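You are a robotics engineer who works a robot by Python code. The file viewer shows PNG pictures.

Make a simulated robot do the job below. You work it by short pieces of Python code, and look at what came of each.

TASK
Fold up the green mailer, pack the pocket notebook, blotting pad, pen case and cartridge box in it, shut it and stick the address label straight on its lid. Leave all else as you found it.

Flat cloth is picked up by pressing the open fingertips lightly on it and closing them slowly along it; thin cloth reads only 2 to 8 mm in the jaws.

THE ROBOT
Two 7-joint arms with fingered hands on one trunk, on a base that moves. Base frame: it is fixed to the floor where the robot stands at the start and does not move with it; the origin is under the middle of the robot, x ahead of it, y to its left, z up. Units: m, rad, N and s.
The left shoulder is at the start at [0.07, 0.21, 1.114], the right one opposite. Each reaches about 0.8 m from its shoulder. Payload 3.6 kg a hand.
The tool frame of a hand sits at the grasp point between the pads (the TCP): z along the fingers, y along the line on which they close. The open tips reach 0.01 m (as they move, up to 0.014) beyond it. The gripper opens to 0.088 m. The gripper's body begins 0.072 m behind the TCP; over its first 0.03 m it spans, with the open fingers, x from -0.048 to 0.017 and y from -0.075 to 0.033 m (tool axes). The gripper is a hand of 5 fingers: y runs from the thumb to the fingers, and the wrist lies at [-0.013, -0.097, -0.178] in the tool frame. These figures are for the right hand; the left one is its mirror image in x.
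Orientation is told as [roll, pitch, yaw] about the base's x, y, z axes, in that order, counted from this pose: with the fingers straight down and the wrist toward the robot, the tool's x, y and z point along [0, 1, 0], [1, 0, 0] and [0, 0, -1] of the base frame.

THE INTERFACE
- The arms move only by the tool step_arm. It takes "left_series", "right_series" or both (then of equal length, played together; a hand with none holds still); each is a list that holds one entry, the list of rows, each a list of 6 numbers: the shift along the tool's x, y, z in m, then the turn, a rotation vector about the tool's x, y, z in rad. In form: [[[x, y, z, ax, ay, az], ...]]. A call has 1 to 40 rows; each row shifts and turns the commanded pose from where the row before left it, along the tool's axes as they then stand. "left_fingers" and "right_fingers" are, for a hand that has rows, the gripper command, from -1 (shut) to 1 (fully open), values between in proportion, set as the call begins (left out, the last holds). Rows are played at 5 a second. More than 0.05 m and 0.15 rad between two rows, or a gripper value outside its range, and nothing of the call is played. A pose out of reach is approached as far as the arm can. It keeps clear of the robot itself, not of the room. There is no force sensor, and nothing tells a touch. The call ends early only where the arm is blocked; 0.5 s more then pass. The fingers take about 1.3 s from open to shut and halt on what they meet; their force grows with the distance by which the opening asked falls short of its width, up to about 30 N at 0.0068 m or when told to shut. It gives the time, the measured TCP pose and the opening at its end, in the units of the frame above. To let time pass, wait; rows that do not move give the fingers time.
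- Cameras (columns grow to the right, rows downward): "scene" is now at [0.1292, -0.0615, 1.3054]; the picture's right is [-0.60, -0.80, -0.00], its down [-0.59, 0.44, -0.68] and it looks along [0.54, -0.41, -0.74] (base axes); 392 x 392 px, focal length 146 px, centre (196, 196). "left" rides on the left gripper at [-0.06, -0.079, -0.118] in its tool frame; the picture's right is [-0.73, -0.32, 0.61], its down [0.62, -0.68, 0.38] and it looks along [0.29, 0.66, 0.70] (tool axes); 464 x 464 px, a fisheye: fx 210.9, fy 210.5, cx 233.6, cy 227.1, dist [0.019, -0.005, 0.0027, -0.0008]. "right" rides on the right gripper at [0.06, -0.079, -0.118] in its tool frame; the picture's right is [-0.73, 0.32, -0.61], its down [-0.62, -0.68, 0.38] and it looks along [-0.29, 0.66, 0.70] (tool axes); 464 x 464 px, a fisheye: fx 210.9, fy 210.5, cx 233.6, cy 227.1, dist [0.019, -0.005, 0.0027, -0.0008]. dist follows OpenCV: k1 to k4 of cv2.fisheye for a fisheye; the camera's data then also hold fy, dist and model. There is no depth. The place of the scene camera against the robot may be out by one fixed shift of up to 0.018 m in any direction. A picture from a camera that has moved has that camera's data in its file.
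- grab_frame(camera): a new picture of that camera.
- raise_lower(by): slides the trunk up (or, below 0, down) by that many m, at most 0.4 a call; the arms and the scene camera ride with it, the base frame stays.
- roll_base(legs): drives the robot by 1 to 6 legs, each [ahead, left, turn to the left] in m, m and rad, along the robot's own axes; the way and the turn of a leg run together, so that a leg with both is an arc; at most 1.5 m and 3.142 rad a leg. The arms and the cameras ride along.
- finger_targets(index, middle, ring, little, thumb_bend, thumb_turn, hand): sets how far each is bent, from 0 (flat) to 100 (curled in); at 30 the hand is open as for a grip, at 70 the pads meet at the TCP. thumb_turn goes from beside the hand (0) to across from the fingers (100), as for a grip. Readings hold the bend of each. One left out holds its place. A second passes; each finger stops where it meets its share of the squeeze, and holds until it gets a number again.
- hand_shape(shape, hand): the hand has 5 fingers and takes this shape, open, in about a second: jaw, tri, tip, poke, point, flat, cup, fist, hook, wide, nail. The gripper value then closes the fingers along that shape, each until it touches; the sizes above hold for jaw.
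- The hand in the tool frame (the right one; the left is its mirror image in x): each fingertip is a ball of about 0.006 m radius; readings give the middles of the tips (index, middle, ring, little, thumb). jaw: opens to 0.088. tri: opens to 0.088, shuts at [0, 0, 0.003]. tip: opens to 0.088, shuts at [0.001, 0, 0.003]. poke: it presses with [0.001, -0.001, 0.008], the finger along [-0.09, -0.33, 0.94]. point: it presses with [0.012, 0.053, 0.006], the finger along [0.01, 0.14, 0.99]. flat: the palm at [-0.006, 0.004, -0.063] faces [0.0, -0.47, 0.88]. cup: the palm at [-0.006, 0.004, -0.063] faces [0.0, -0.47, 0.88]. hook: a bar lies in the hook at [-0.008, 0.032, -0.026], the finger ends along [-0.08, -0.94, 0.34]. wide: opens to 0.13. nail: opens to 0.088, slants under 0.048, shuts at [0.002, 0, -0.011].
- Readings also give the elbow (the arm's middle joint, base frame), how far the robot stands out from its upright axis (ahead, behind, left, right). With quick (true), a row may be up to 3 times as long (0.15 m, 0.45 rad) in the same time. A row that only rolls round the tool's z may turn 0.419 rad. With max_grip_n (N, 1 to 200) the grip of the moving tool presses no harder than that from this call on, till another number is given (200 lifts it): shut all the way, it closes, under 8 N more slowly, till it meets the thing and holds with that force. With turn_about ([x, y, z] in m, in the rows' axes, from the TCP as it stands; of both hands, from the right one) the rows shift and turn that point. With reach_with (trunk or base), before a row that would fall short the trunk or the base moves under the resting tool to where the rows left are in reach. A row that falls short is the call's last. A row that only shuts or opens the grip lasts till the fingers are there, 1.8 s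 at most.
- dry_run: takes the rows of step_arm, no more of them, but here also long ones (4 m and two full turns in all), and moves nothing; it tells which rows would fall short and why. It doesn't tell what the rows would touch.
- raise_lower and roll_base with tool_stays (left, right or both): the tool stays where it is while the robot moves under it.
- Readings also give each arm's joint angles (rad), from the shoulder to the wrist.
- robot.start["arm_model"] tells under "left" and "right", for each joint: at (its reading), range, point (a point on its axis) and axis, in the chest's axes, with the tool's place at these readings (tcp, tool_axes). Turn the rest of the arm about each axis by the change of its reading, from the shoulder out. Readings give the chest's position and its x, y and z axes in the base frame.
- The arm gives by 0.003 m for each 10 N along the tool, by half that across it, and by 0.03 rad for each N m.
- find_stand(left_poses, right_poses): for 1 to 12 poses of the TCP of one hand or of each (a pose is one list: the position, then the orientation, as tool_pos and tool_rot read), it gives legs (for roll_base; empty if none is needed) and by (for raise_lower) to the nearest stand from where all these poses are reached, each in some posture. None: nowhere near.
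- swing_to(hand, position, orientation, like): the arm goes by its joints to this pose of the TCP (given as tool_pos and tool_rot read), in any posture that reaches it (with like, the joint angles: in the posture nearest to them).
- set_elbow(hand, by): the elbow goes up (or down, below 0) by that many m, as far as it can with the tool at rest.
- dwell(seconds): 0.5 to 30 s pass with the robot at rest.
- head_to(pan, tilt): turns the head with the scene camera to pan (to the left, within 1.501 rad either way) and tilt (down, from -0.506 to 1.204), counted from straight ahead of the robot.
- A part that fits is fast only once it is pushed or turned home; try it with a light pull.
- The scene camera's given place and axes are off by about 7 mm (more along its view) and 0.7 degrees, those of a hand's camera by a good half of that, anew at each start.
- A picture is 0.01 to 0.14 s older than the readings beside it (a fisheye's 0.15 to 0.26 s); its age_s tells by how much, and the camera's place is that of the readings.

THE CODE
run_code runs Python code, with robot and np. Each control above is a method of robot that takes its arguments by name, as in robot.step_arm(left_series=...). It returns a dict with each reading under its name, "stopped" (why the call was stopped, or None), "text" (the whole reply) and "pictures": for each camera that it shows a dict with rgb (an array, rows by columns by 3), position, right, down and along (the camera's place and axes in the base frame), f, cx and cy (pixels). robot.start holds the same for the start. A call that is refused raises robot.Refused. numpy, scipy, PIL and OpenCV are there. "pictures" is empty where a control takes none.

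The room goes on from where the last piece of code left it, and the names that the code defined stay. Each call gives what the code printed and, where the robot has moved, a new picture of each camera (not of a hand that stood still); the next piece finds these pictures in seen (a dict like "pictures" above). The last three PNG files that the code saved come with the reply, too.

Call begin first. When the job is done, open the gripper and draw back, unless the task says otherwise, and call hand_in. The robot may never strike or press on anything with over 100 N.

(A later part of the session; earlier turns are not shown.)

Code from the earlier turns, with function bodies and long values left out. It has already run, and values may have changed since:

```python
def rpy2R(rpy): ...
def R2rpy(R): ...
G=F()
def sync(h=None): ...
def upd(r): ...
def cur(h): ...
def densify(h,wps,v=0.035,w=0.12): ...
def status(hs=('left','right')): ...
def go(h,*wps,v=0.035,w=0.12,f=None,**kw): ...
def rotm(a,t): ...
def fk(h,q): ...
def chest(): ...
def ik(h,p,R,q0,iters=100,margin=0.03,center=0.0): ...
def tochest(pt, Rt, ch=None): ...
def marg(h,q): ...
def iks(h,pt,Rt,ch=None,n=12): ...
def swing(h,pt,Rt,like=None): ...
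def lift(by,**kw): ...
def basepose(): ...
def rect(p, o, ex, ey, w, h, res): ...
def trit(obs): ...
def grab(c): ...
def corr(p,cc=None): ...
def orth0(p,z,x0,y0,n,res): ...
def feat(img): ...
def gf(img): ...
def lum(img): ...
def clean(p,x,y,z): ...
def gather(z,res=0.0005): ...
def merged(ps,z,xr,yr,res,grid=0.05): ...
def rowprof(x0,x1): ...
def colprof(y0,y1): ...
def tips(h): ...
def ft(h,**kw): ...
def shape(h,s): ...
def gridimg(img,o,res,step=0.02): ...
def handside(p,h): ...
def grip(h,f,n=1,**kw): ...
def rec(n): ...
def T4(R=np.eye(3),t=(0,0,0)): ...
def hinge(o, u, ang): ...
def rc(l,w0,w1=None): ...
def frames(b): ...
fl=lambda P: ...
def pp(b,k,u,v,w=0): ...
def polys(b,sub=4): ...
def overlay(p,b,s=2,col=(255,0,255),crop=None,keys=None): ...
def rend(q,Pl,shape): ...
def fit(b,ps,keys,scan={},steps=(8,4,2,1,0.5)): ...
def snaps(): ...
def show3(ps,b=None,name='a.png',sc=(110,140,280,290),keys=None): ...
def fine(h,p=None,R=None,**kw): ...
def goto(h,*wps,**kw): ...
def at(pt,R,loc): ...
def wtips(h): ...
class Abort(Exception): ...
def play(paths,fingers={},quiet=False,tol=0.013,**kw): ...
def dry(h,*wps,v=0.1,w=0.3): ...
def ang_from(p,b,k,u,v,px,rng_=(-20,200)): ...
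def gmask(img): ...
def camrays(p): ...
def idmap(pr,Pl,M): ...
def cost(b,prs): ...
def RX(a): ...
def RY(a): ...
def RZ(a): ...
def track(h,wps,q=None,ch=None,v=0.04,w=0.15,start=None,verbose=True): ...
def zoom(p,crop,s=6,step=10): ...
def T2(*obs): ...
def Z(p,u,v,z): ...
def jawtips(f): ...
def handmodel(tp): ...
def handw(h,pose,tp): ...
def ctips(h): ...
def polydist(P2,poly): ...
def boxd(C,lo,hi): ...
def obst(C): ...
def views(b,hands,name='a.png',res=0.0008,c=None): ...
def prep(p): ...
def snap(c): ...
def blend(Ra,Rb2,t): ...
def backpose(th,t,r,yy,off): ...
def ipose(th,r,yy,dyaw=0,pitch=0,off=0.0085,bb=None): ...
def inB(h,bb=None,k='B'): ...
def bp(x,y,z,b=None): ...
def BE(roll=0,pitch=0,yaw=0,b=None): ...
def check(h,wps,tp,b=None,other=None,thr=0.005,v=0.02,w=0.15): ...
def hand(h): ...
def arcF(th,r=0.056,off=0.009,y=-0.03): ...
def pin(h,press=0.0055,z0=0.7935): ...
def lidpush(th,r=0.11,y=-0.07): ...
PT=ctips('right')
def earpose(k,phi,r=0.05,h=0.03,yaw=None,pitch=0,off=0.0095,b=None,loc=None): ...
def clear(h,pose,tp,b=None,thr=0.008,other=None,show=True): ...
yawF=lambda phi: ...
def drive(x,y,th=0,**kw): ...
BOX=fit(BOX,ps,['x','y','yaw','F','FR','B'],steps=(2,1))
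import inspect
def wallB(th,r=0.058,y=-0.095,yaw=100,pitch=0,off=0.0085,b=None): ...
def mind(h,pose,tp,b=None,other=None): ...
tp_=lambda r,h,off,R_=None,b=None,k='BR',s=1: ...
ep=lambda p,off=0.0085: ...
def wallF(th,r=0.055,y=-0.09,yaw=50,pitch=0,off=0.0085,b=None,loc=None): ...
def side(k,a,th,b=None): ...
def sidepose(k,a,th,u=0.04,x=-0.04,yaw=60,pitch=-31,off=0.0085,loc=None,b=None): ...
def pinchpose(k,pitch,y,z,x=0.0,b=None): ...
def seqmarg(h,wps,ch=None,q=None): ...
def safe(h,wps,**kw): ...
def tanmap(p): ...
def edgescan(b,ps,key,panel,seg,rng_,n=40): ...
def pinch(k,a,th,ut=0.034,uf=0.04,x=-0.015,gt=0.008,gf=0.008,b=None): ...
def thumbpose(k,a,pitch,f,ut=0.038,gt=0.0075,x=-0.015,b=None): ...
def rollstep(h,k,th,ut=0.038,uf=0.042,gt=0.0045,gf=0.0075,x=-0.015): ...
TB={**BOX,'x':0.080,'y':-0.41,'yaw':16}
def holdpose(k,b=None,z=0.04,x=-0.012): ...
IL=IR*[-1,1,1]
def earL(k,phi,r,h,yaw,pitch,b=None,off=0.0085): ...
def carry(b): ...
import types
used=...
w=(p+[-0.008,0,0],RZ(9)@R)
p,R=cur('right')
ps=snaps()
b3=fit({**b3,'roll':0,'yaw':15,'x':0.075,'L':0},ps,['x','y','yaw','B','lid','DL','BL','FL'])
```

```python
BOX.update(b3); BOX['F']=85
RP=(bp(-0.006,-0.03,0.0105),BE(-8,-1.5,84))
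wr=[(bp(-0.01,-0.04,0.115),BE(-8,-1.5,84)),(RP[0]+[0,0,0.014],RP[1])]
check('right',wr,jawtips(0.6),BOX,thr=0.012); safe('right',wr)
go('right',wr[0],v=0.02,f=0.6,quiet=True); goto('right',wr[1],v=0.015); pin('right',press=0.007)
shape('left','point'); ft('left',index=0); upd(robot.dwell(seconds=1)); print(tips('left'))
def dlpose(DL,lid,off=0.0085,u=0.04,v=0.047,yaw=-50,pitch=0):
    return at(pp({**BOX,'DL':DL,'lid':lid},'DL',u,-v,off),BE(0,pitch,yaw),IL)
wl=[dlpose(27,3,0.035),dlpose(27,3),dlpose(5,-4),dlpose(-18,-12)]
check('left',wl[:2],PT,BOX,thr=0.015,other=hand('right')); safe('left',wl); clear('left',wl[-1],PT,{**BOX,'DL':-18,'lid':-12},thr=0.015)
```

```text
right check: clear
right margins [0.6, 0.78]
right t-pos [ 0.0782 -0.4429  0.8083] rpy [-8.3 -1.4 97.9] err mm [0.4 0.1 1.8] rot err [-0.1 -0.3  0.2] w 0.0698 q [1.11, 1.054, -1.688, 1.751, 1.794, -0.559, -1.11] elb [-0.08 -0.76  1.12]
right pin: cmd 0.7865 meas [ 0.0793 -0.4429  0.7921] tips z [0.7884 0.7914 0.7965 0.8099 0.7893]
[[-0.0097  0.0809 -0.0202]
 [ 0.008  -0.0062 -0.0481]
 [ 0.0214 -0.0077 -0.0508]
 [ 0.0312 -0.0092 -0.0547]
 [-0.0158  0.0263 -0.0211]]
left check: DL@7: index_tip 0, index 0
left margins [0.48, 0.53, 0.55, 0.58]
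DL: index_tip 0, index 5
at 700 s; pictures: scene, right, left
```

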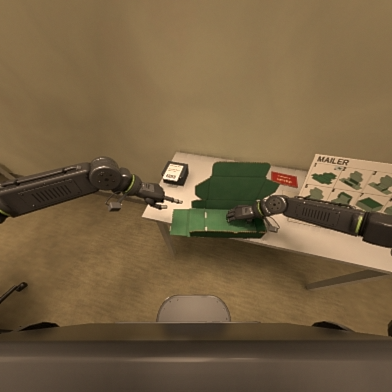

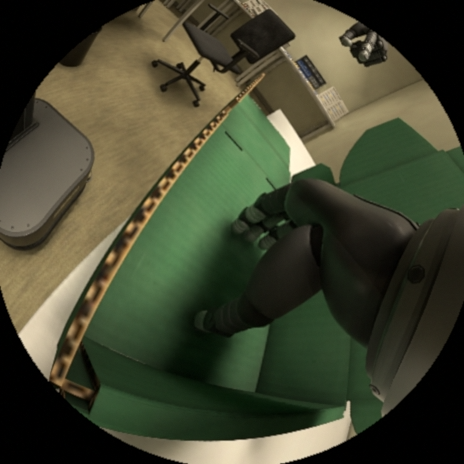

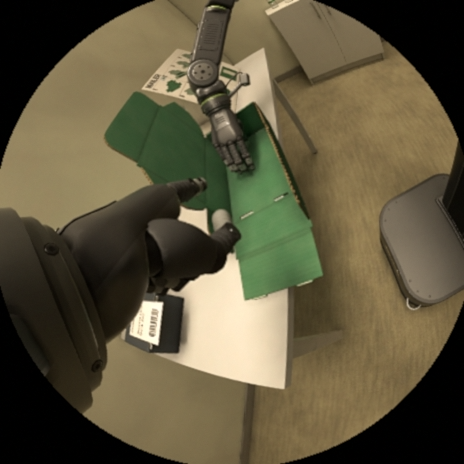

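```python
kw=dict(yaw=-20,pitch=-5)
wl=[dlpose(27,3,0.035,**kw),dlpose(27,3,**kw),dlpose(5,-4,**kw),dlpose(-18,-12,**kw)]
check('left',wl[:2],PT,BOX,thr=0.015,other=hand('right')); safe('left',wl)
goto('left',wl[0],v=0.025); go('left',*wl[1:],v=0.007); upd(robot.dwell(seconds=3))
ps=snaps(); b3=fit({**BOX,'DL':-10,'lid':-10},ps,['x','y','yaw','B','lid','DL'])
go('left',wl[2],wl[1],wl[0],v=0.012); upd(robot.dwell(seconds=1))
ps=snaps(); b3=fit({**BOX,'DL':5,'lid':-3},ps,['x','y','yaw','B','lid','DL']); show3(ps,b3,sc=(130,140,320,280))
```

```text
left check: DL@9: index_tip 0, index 2
left margins [0.04, 0.12, 0.18, 0.24]
left t-pos [-0.0027 -0.2643  0.8749] rpy [ 0.1 -5.  -6.2] err mm [ 0.2 -1.3 -1.7] rot err [ 0.1 -0.1  0.1] w 0.0397 q [0.892, 0.513, -1.454, 2.133, 0.267, -1.401, 1.204] elb [-0.22  0.03  1.03]
left t-pos [ 0.0562 -0.2288  0.8759] rpy [ 0.1 -5.2 -6.2] err mm [ 0.3 -1.6  2.6] rot err [ 0.  -0.2  0.2] w 0.0329 q [0.96, 0.539, -1.405, 1.948, 0.389, -1.223, 1.091] elb [-0.21  0.05  1.05]
fit {'x': 0.0879, 'y': -0.4124, 'yaw': 11.85, 'B': 93.5, 'lid': -9.0, 'DL': -18.5} cost 27966
left t-pos [-0.0017 -0.2638  0.8785] rpy [ 0.1 -5.  -6.2] err mm [ 1.2 -0.8  1.9] rot err [ 0.1 -0.   0.2] w 0.0405 q [0.895, 0.513, -1.45, 2.136, 0.272, -1.405, 1.203] elb [-0.21  0.03  1.03]
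fit {'x': 0.0867, 'y': -0.413, 'yaw': 12.15, 'B': 88.5, 'lid': -3.0, 'DL': -11.0} cost 30337
at 712 s; pictures: scene, right, left, a.png, s_a.png
```

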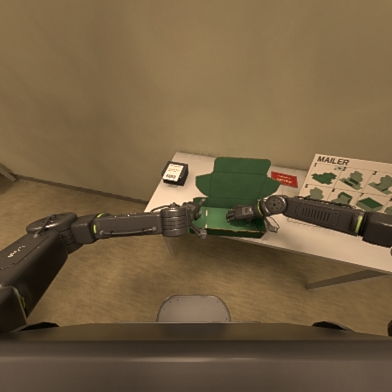

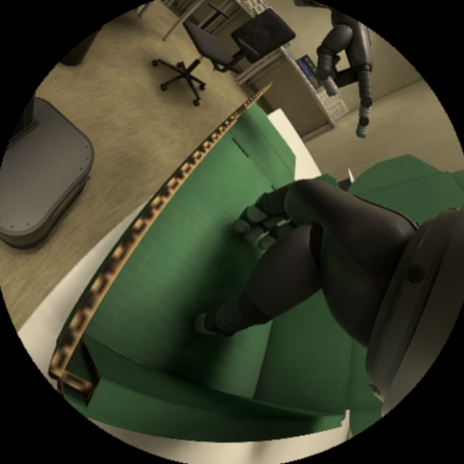

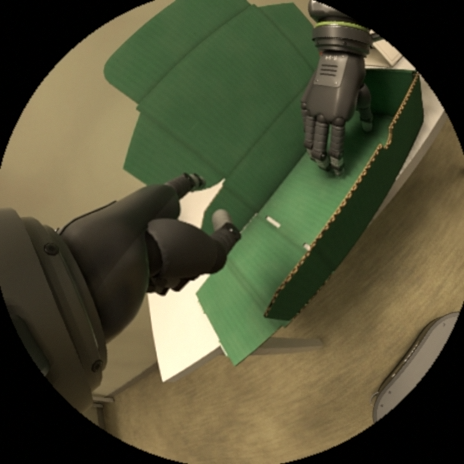

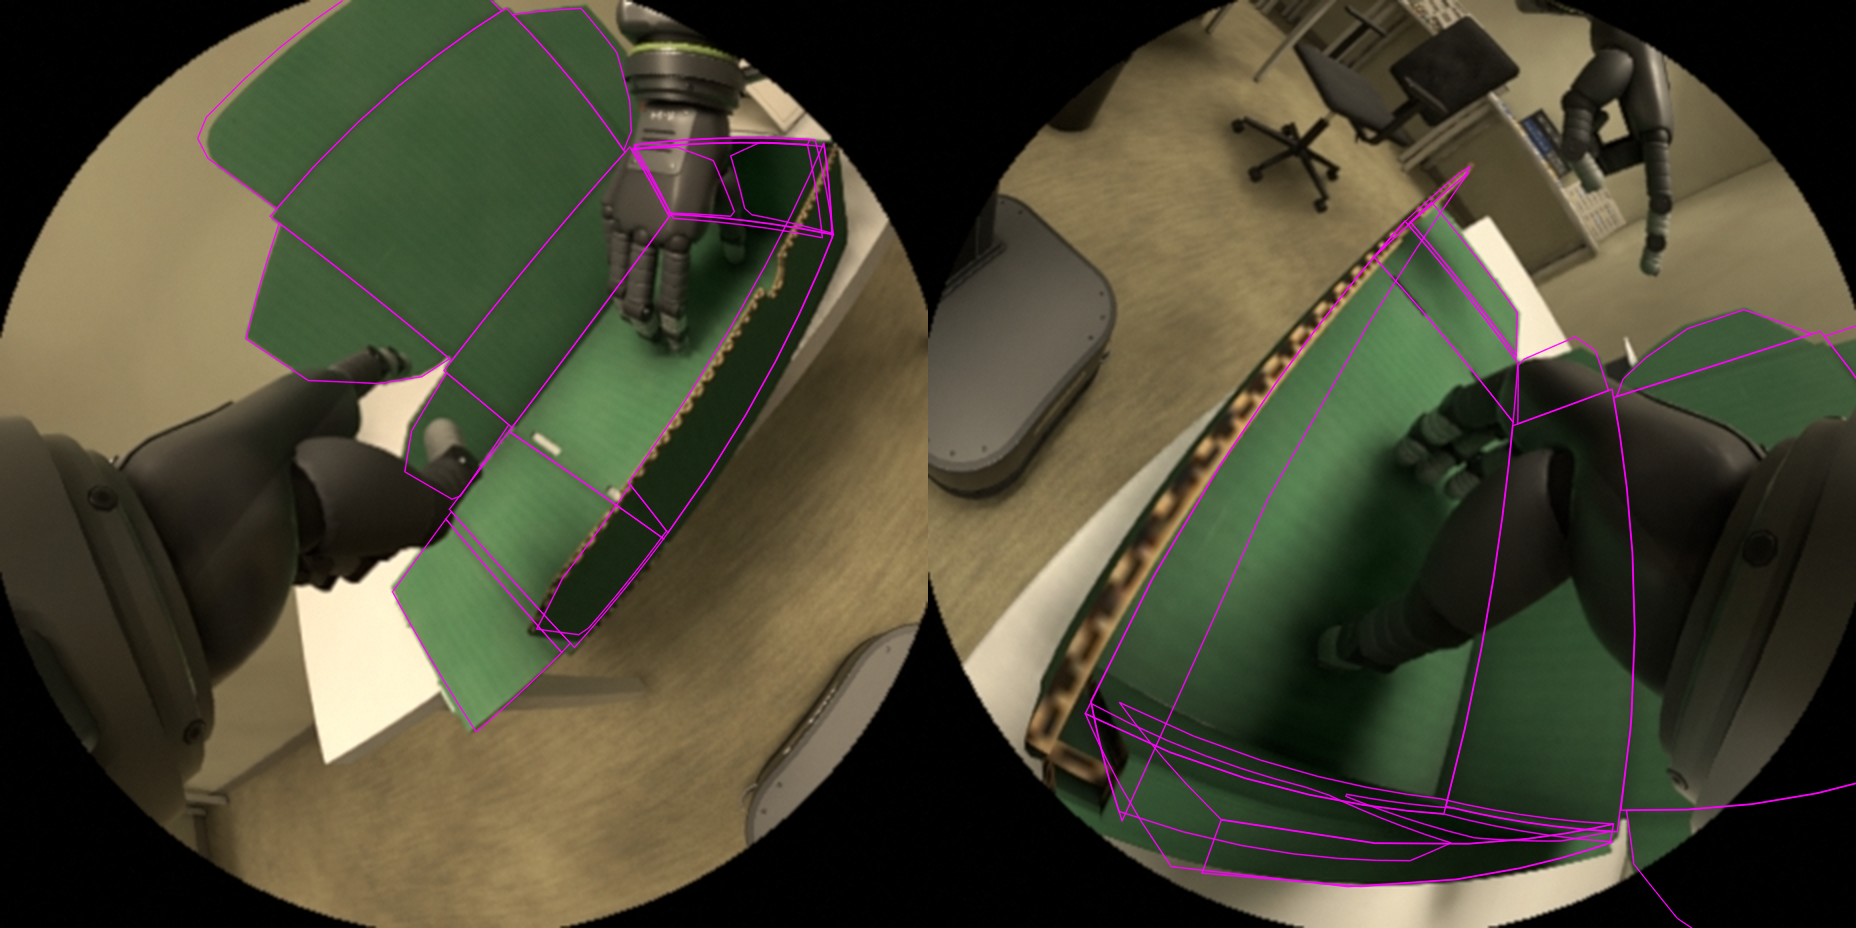

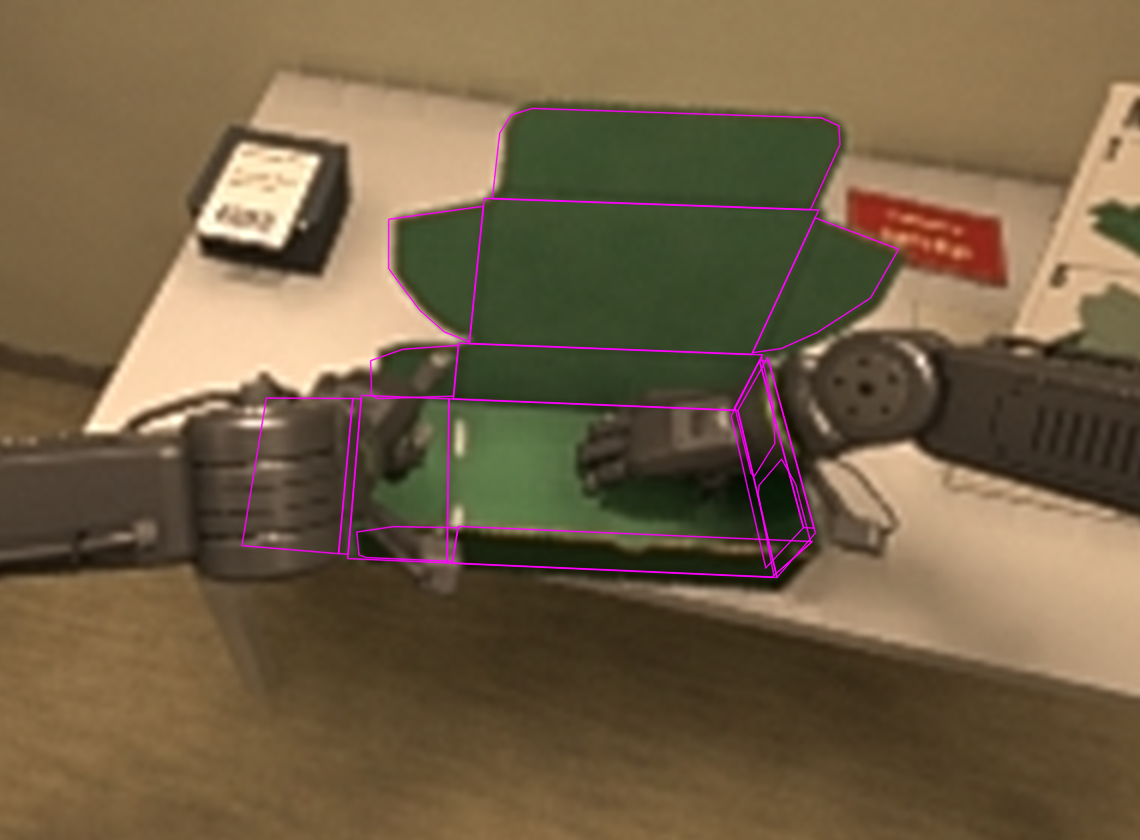

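```python
b3=fit({**b3,'x':0.08,'F':85},ps[:2],['x','y','yaw','B','lid','DL','T','F','FL','BL']); show3(ps,b3,sc=(130,140,320,280))
print(edgescan(b3,ps,'F','F',[(0.0735,-0.11),(0.0735,0.11)],np.arange(76,100,0.5)))
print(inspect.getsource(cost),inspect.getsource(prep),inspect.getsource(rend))
```

```text
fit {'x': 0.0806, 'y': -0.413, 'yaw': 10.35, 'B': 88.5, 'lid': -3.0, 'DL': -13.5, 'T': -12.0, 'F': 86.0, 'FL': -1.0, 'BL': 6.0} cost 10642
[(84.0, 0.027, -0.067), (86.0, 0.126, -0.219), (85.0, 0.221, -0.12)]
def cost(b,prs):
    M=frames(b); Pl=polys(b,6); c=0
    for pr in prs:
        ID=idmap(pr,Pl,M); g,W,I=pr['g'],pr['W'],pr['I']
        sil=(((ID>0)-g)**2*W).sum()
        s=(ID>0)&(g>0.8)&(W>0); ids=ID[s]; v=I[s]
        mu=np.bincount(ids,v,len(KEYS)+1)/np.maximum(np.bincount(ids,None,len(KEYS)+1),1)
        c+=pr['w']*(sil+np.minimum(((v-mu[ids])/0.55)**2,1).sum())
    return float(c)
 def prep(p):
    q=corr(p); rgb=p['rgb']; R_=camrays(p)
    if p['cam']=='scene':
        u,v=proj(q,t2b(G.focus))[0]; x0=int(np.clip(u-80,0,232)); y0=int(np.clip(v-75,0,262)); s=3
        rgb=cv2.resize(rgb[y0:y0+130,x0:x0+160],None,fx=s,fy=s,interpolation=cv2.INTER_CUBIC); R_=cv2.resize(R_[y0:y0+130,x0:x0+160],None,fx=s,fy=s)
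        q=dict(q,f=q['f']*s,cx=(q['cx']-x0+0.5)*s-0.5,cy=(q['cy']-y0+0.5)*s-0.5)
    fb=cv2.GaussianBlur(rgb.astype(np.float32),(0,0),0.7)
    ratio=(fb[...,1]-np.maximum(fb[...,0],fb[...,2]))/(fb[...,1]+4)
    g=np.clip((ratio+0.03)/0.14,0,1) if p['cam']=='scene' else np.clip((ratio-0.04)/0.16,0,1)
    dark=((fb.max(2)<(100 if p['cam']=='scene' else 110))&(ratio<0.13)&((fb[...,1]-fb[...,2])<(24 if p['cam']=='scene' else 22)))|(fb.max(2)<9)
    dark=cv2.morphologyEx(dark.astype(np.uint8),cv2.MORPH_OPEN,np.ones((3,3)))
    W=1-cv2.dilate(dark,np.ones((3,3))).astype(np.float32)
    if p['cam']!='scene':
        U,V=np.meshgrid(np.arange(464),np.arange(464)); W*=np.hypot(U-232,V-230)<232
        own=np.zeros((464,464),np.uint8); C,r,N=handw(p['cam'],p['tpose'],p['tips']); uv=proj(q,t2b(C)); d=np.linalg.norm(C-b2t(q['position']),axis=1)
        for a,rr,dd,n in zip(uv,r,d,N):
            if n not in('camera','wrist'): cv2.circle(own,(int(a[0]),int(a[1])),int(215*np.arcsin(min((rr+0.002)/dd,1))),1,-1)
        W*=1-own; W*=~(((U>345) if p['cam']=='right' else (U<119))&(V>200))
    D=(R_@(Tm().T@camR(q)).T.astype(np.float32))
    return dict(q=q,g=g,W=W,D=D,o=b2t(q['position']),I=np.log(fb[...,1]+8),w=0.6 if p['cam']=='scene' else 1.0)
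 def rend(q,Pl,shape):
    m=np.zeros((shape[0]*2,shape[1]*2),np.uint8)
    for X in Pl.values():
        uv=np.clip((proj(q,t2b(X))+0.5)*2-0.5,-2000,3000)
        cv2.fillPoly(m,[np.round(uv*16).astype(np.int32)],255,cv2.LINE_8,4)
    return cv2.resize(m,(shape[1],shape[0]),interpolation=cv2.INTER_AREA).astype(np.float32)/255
at 712 s; pictures: a.png, s_a.png
```

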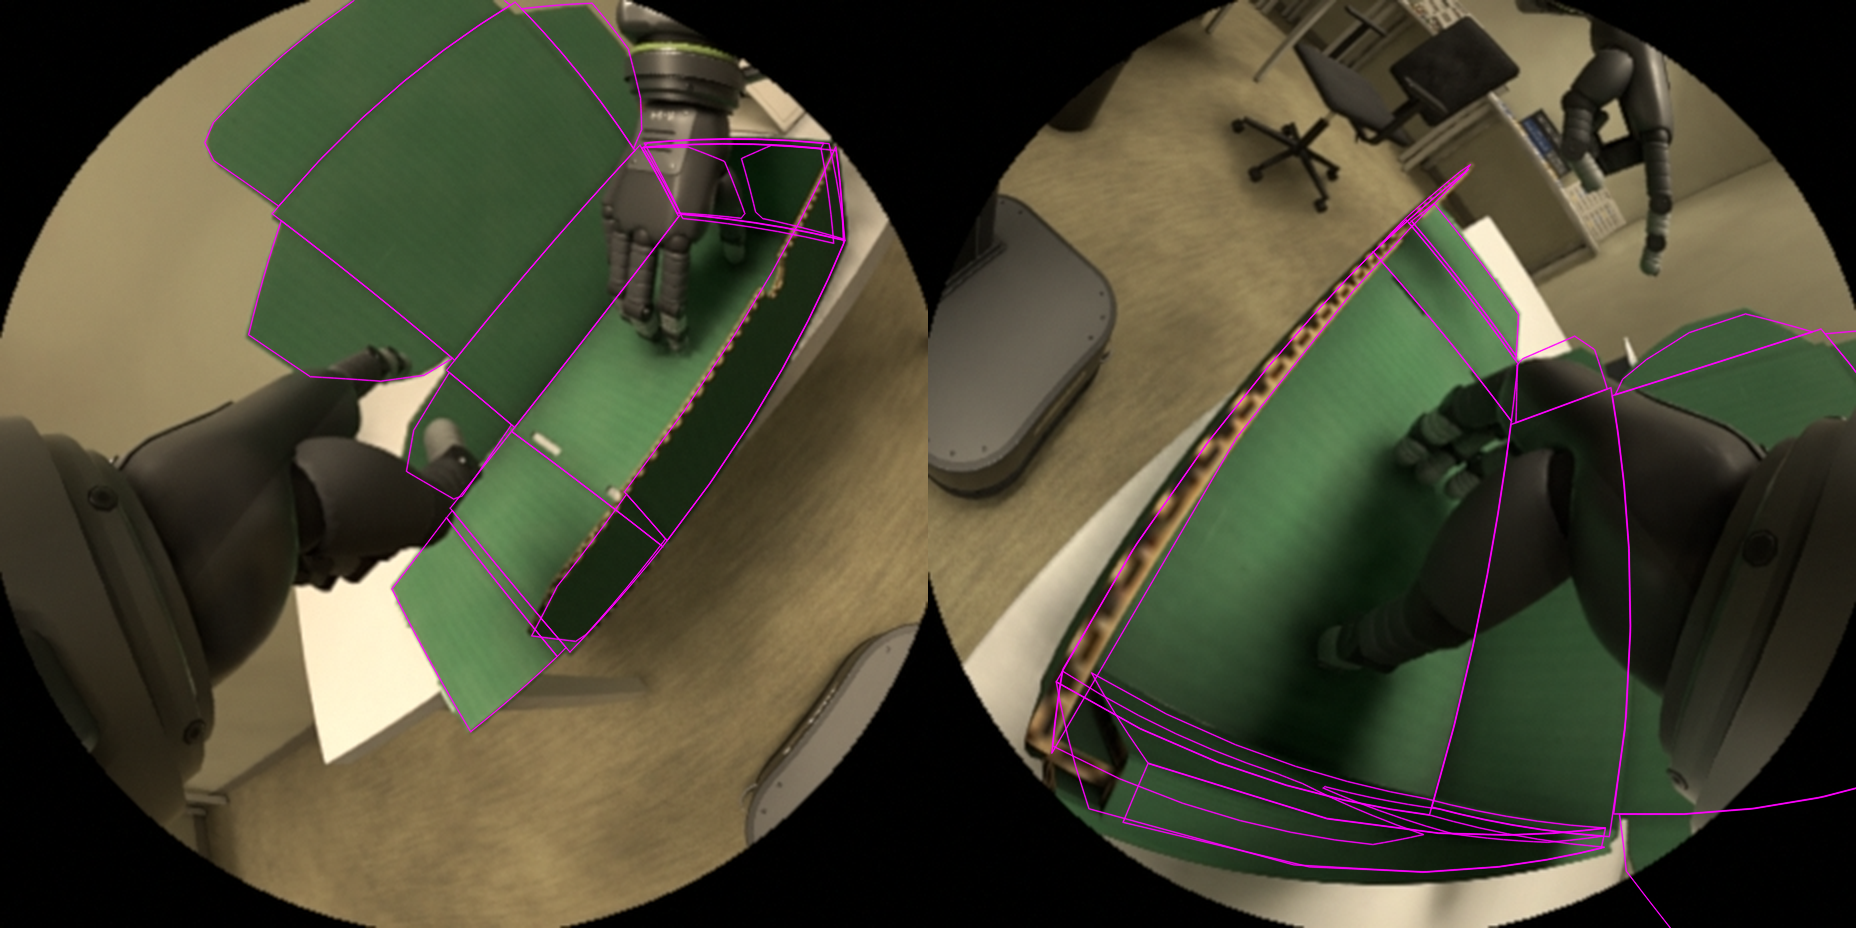

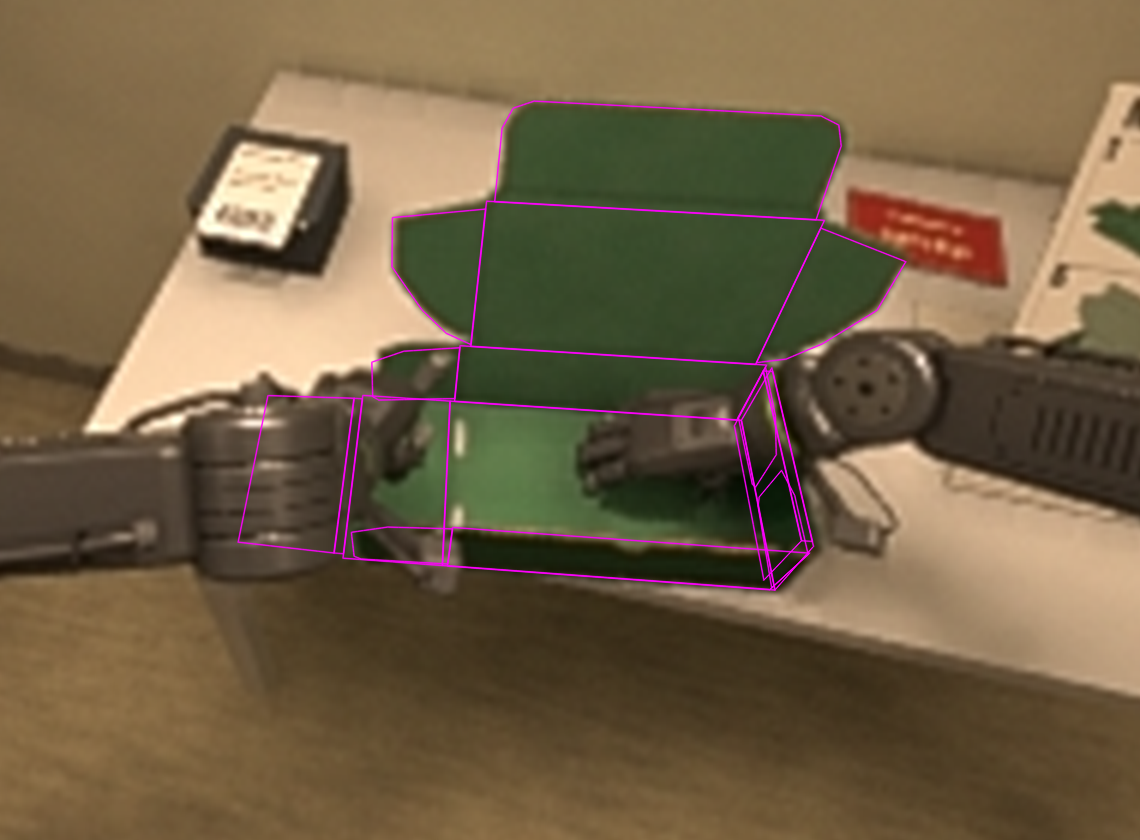

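```python
BOX.update(x=0.0812,y=-0.413,yaw=10.5,B=88.5,lid=-5,DL=-11,T=0,F=85.5,FL=0,BL=5)
sync(); p,R=cur('right'); go('right',(p+[0,0,0.015],R),v=0.008,quiet=True)
RP=(bp(-0.008,0.003,0.0105),BE(-8,-1.5,86))
clear('right',RP,jawtips(1),{**BOX,'FL':116,'BL':116},thr=0.015)
goto('right',(RP[0]+[0,0,0.015],RP[1]),v=0.012,f=1.0); pin('right',press=0.0095)
def eF(p,off=0.0085): return earL('FL',p,0.044,0.026,np.interp(p,[0,45,90,116],[-48,-62,-88,-100]),5,off=off)
wl=[at(bp(-0.05,0.22,0.12),BE(0,0,-50),IL),at(bp(-0.11,0.19,0.085),BE(0,5,-50),IL),eF(0,0.025)]
check('left',wl,PT,BOX,thr=0.012,other=hand('right')); safe('left',wl+[eF(p) for p in (0,20,40,60,80,100,116)])
for p in [0,30,60,90,116]: print(p,{k:v for k,v in mind('left',eF(p),PT,{**BOX,'FL':p},other=hand('right')).items() if v<20})
goto('left',*wl,v=0.025)
go('left',*[eF(p) for p in (0,15,30,45,60)],v=0.007); print(tips('left')[0])
ps=snaps(); b3=fit({**BOX,'FL':55},ps[:2],['x','y','yaw','FL']); show3(ps,b3,sc=(130,140,320,280))
```

```text
table: thumb_tip 2, index_tip 3, middle_tip 5, ring_tip 10 | base: thumb_tip -1, index_tip 0, middle_tip 2, ring_tip 7
right t-pos [ 0.0731 -0.4109  0.807 ] rpy [-8.  -1.9 96.6] err mm [ 0.3  0.6 -0.5] rot err [0.4 0.1 0.1] w 0.082 q [1.117, 0.986, -1.695, 1.761, 1.681, -0.532, -0.942] elb [-0.07 -0.74  1.12]
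right pin: cmd 0.784 meas [ 0.0713 -0.4098  0.7901] tips z [0.789  0.7891 0.7936 0.8124 0.7888]
left check: clear
left margins [0.27, 0.15, 0.33, 0.37, 0.46, 0.56, 0.67, 0.62, 0.51, 0.43]
0 {'FL': 0, 'L': 19}
30 {'FL': 0, 'L': 19}
60 {'FL': 0}
90 {'FL': 0}
116 {'FL': 0}
left t-pos [-0.103  -0.217   0.7936] rpy [ -0.1   5.  -37.7] err mm [ 1.2 -1.  -0.1] rot err [-0.   0.1 -0.2] w 0.0405 q [0.853, 0.822, -1.634, 2.187, 0.482, -0.932, 0.672] elb [-0.29  0.1   1.05]
left t-pos [-0.0159 -0.2015  0.796 ] rpy [  0.1   4.9 -60.1] err mm [ 1.1  0.1 -2.3] rot err [-0.  -0.1  0.1] w 0.0409 q [1.175, 0.689, -1.784, 1.81, 1.196, -0.653, -0.108] elb [-0.22  0.09  1.1 ]
[-0.0181  0.0814 -0.022 ]
fit {'x': 0.0821, 'y': -0.4157, 'yaw': 10.5, 'FL': 57.5} cost 9629
at 725 s; pictures: scene, right, left, a.png, s_a.png
```

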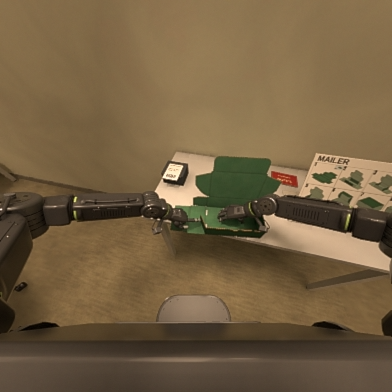

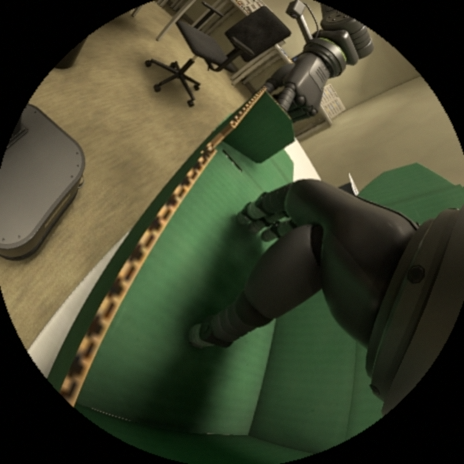

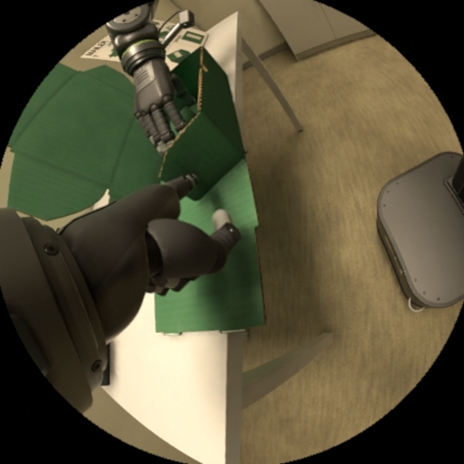

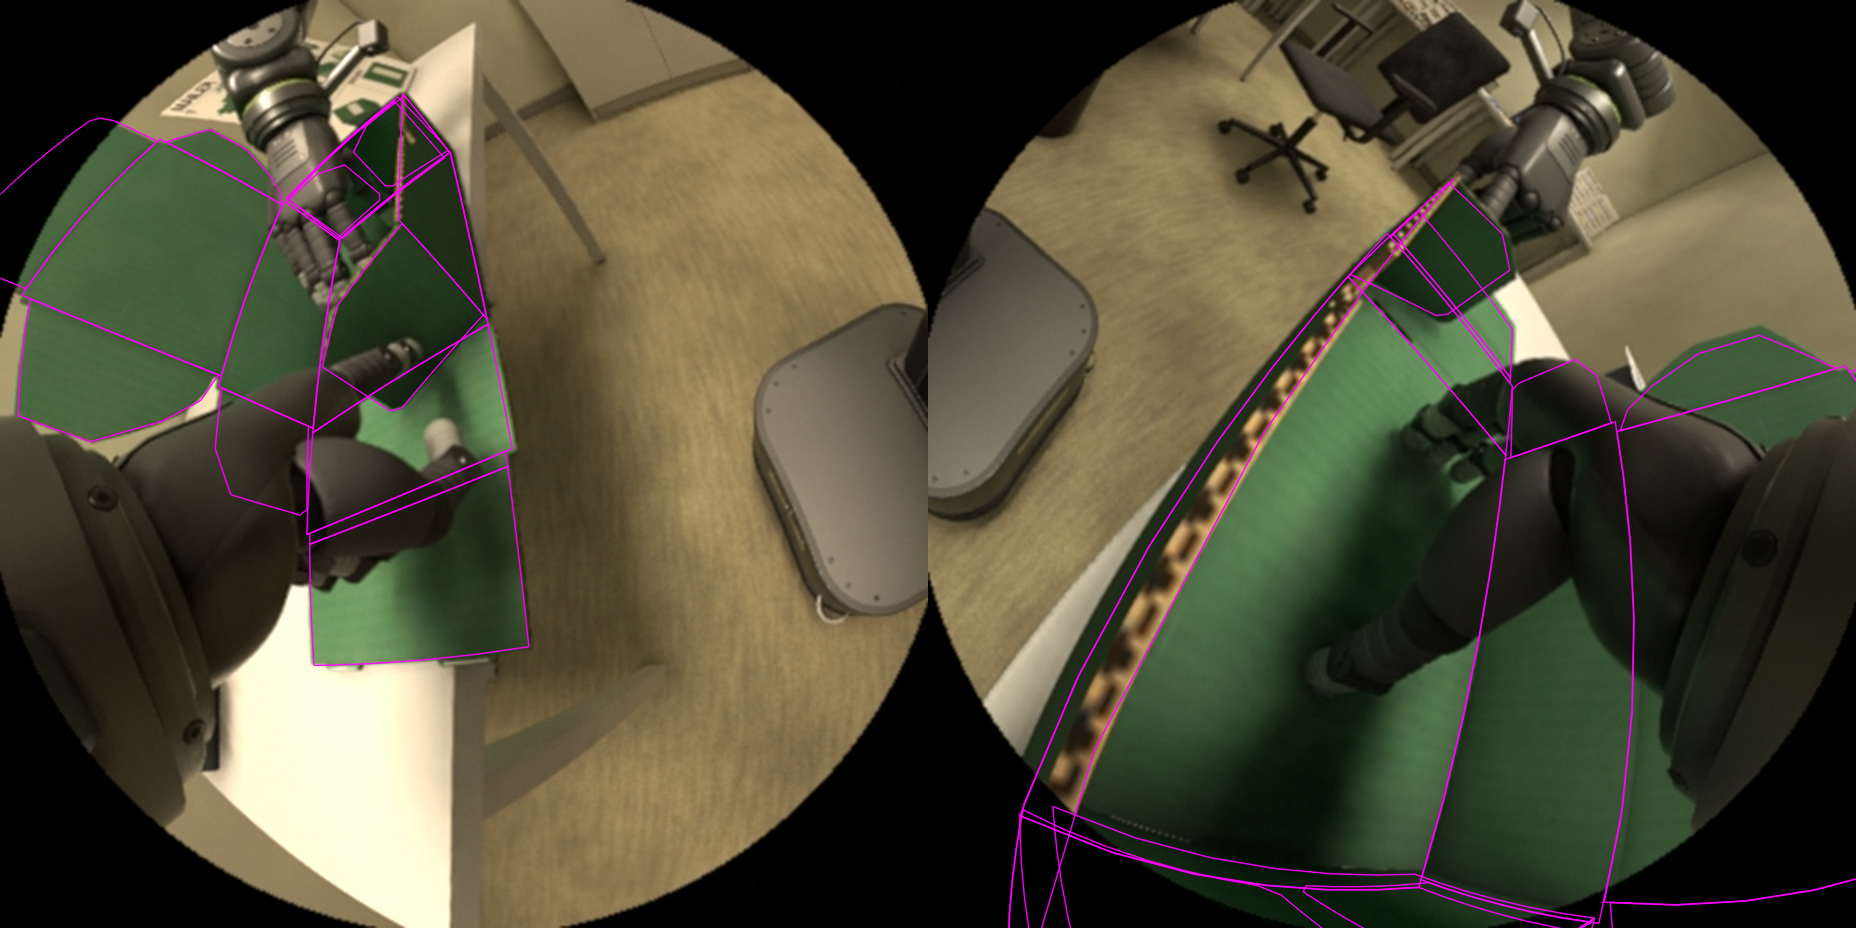

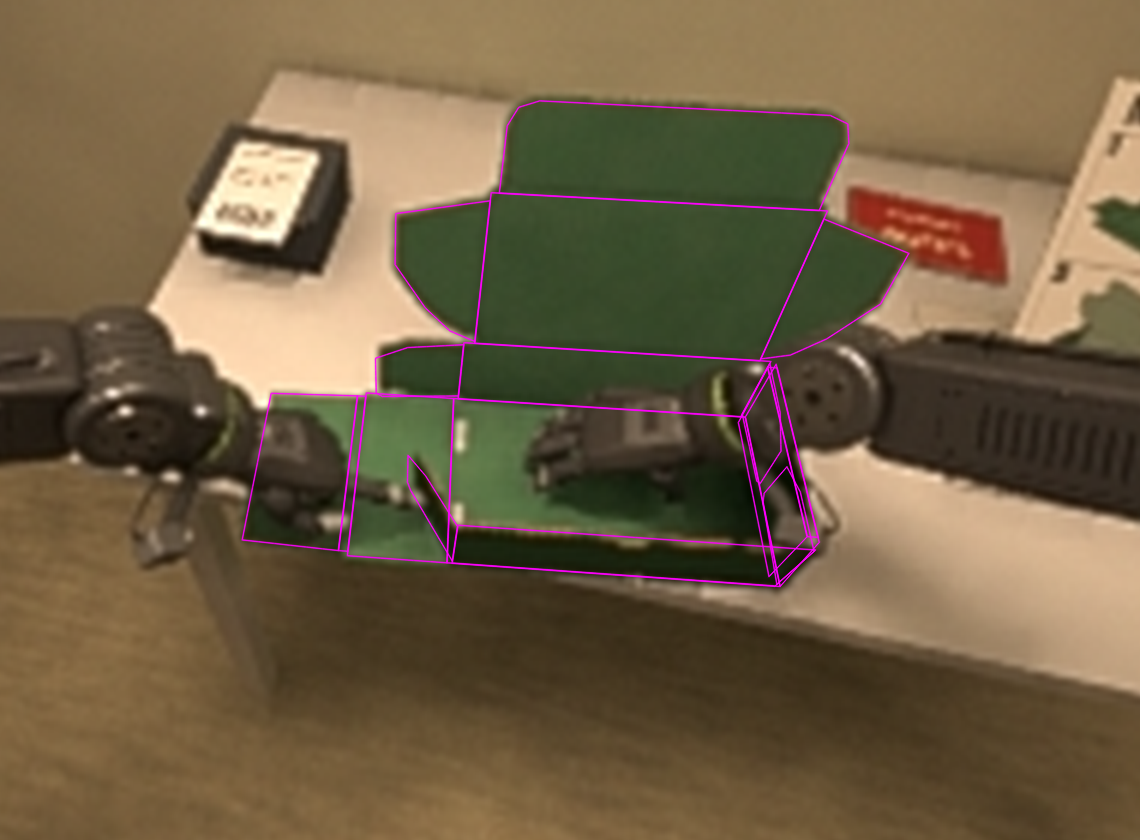

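```python
BOX.update(x=0.0817,y=-0.4145)
go('left',*[eF(p) for p in (75,90,102,114)],v=0.006); print(tips('left')[0])
upd(robot.dwell(seconds=7))
ps=snaps(); b3=fit({**BOX,'FL':112},ps[:2],['x','y','yaw','FL'])
go('left',eF(100),eF(86),at(bp(-0.03,0.18,0.04),BE(0,5,-90),IL),v=0.008)
upd(robot.dwell(seconds=1))
ps=snaps(); b3=fit({**BOX,'FL':88},ps[:2],['x','y','yaw','FL','B','lid']); show3(ps,b3,sc=(130,140,320,280))
print(edgescan(b3,ps,'F','F',[(0.0735,-0.11),(0.0735,0.11)],np.arange(76,100,0.5)))
```

```text
left t-pos [ 0.0414 -0.2339  0.7967] rpy [  0.2   4.6 -88.5] err mm [ 1.2  0.4 -2.4] rot err [-0.4 -0.2  0.1] w 0.0377 q [1.175, 0.414, -1.688, 1.368, 1.758, -0.874, -1.031] elb [-0.16  0.02  1.09]
[-0.0194  0.0779 -0.0173]
fit {'x': 0.0805, 'y': -0.4139, 'yaw': 10.5, 'FL': 123.0} cost 17622
left t-pos [ 0.0158 -0.1607  0.8061] rpy [  0.1   4.8 -79.4] err mm [ 1.2  0.2 -3.7] rot err [-0.2 -0.2  0.1] w 0.0397 q [1.194, 0.661, -1.705, 1.56, 1.73, -0.806, -0.927] elb [-0.21  0.08  1.1 ]
fit {'x': 0.0814, 'y': -0.4145, 'yaw': 10.5, 'FL': 86.5, 'B': 88.5, 'lid': -4.5} cost 8019
[(85.0, 0.044, -0.051), (85.5, 0.143, 0.043), (85.5, 0.195, -0.12)]
at 745 s; pictures: scene, left, a.png, s_a.png
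```

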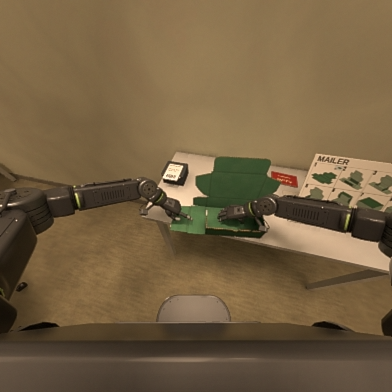

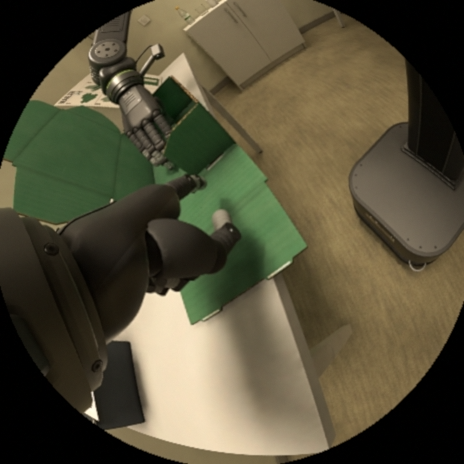

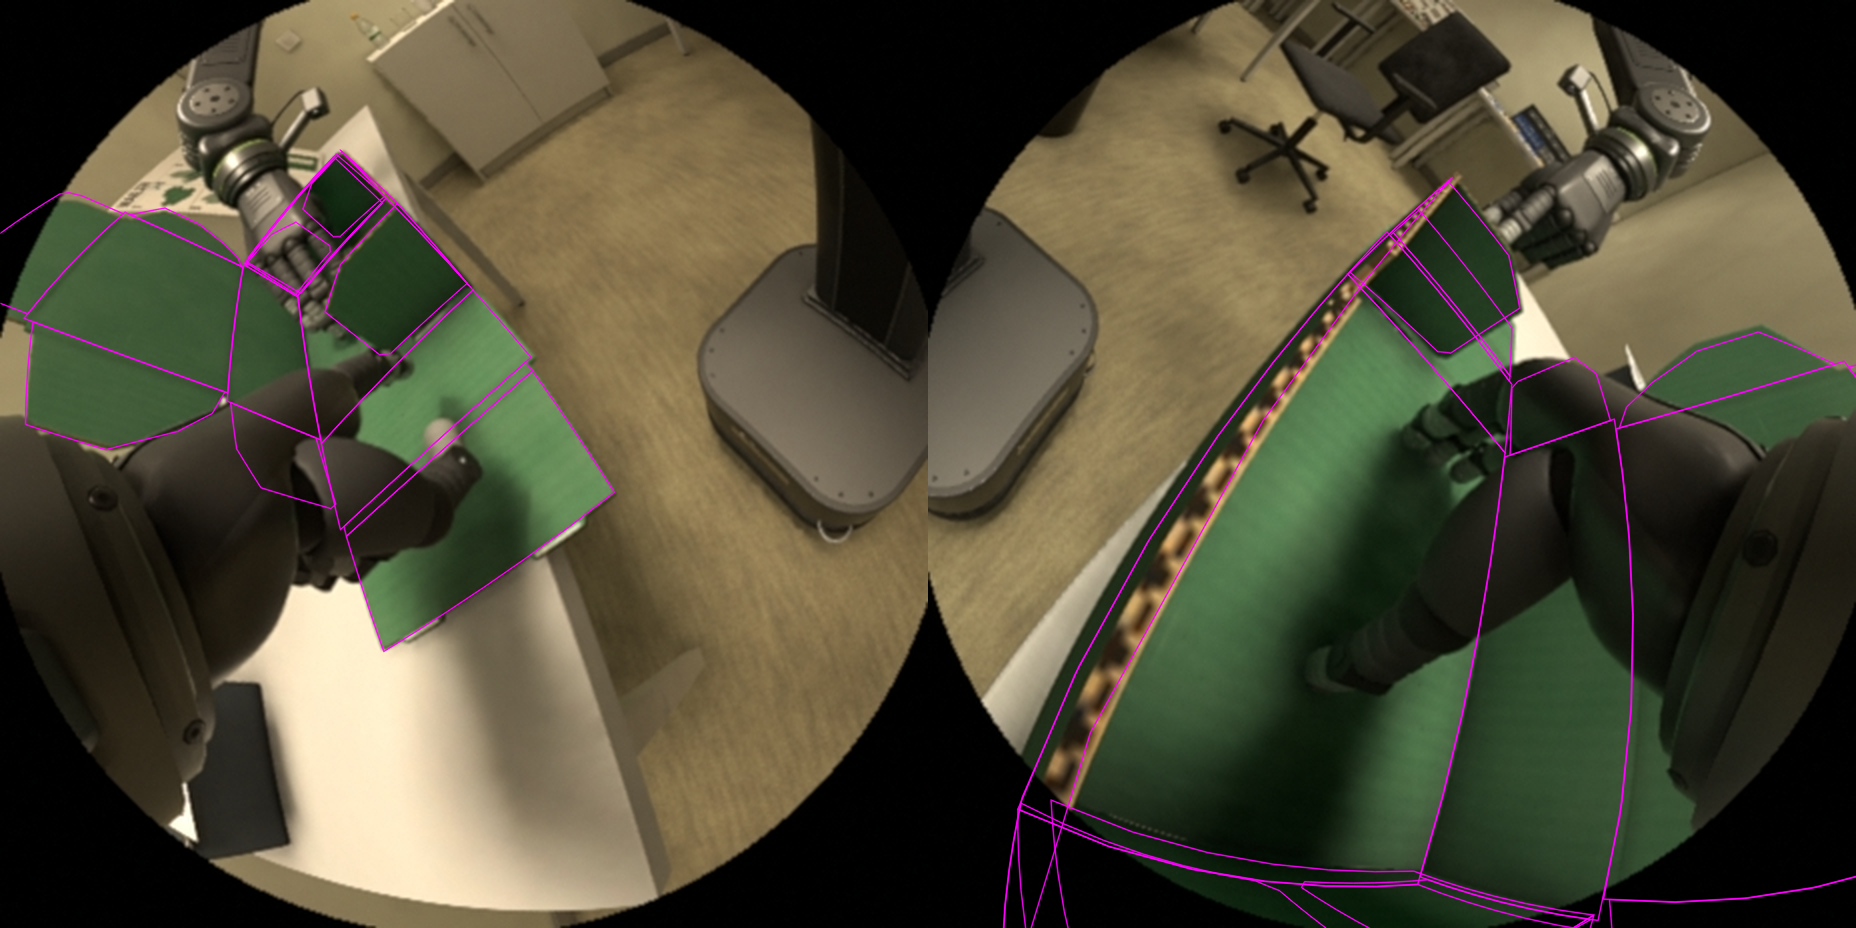

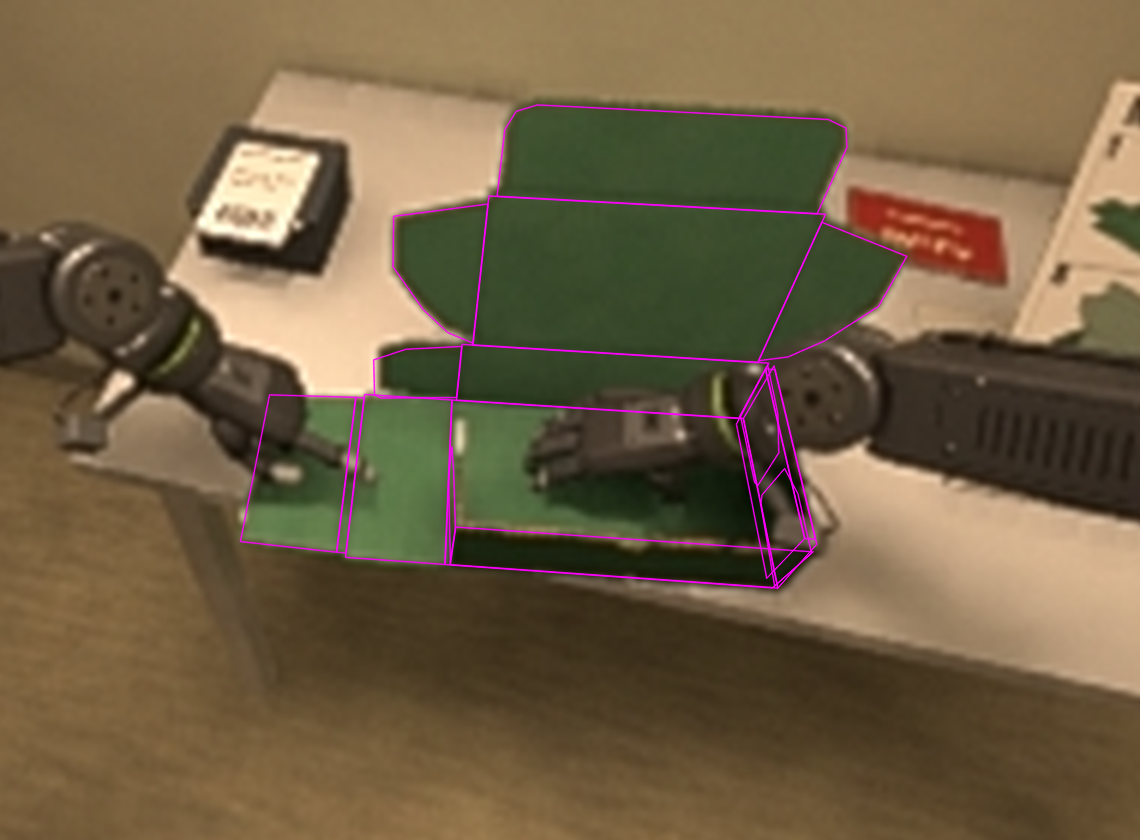

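```python
BOX.update(x=0.0814,y=-0.4145,FL=86.5,lid=-4.5)
def eB(p,off=0.0085): return earL('BL',p,np.interp(p,[0,70],[0.05,0.044]),np.interp(p,[0,70],[0.018,0.022]),np.interp(p,[5,60,90,116],[-98,-92,-85,-72]),np.interp(p,[20,90],[12,6]),off=off)
wl=[at(bp(0.03,0.215,0.04),BE(0,8,-90),IL),at(bp(0.092,0.205,0.03),BE(0,12,-95),IL),eB(5,0.02)]
check('left',wl,PT,BOX,thr=0.03,other=hand('right')); safe('left',wl+[eB(p) for p in (5,20,40,60,80,100,116)])
for p in [5,30,60,90,116]: print(p,{k:v for k,v in mind('left',eB(p),PT,{**BOX,'BL':p},other=hand('right')).items() if v<25})
goto('left',*wl,v=0.02)
go('left',*[eB(p) for p in (5,20,35,50)],v=0.007); print(tips('left')[0])
ps=snaps(); b3=fit({**BOX,'BL':45},ps[:2],['x','y','yaw','BL','B']); show3(ps,b3,sc=(130,140,320,280))
```

```text
left check: BL@10: index_tip 12, index 12 | Li@6: index_tip 25 | Ls@9: index_tip 25, index 29 | table@10: index_tip 13, index 20, thumb_tip 28 | label@7: little 13, little_tip 18, palm 20, ring 25 | L@10: index_tip 16, index 21
left margins [0.43, 0.24, 0.22, 0.25, 0.3, 0.35, 0.4, 0.48, 0.57, 0.62]
5 {'table': 13, 'BL': 0, 'L': 10}
30 {'table': 15, 'BL': 0, 'L': 12}
60 {'table': 18, 'BL': 0, 'L': 14}
90 {'table': 18, 'base': 15, 'BL': 0, 'L': 15}
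116 {'table': 18, 'base': 15, 'FL': 23, 'BL': 0, 'L': 19}
left t-pos [ 0.1455 -0.1524  0.7972] rpy [  0.   12.  -87.4] err mm [ 0.8 -1.2 -0.5] rot err [-0.  -0.   0.1] w 0.0397 q [1.203, 0.086, -1.567, 0.496, 1.878, -1.173, -1.518] elb [-0.12 -0.07  1.09]
left t-pos [ 0.096  -0.1732  0.7979] rpy [ -0.2   9.8 -83. ] err mm [-0.1  1.1  0.2] rot err [ 0.3  0.2 -0.3] w 0.0394 q [1.22, 0.353, -1.684, 1.077, 1.843, -0.963, -1.143] elb [-0.15  0.    1.1 ]
[-0.0103  0.0803 -0.0197]
fit {'x': 0.0802, 'y': -0.4151, 'yaw': 10.8, 'BL': 47.0, 'B': 88.5} cost 9045
at 754 s; pictures: scene, left, a.png, s_a.png
```

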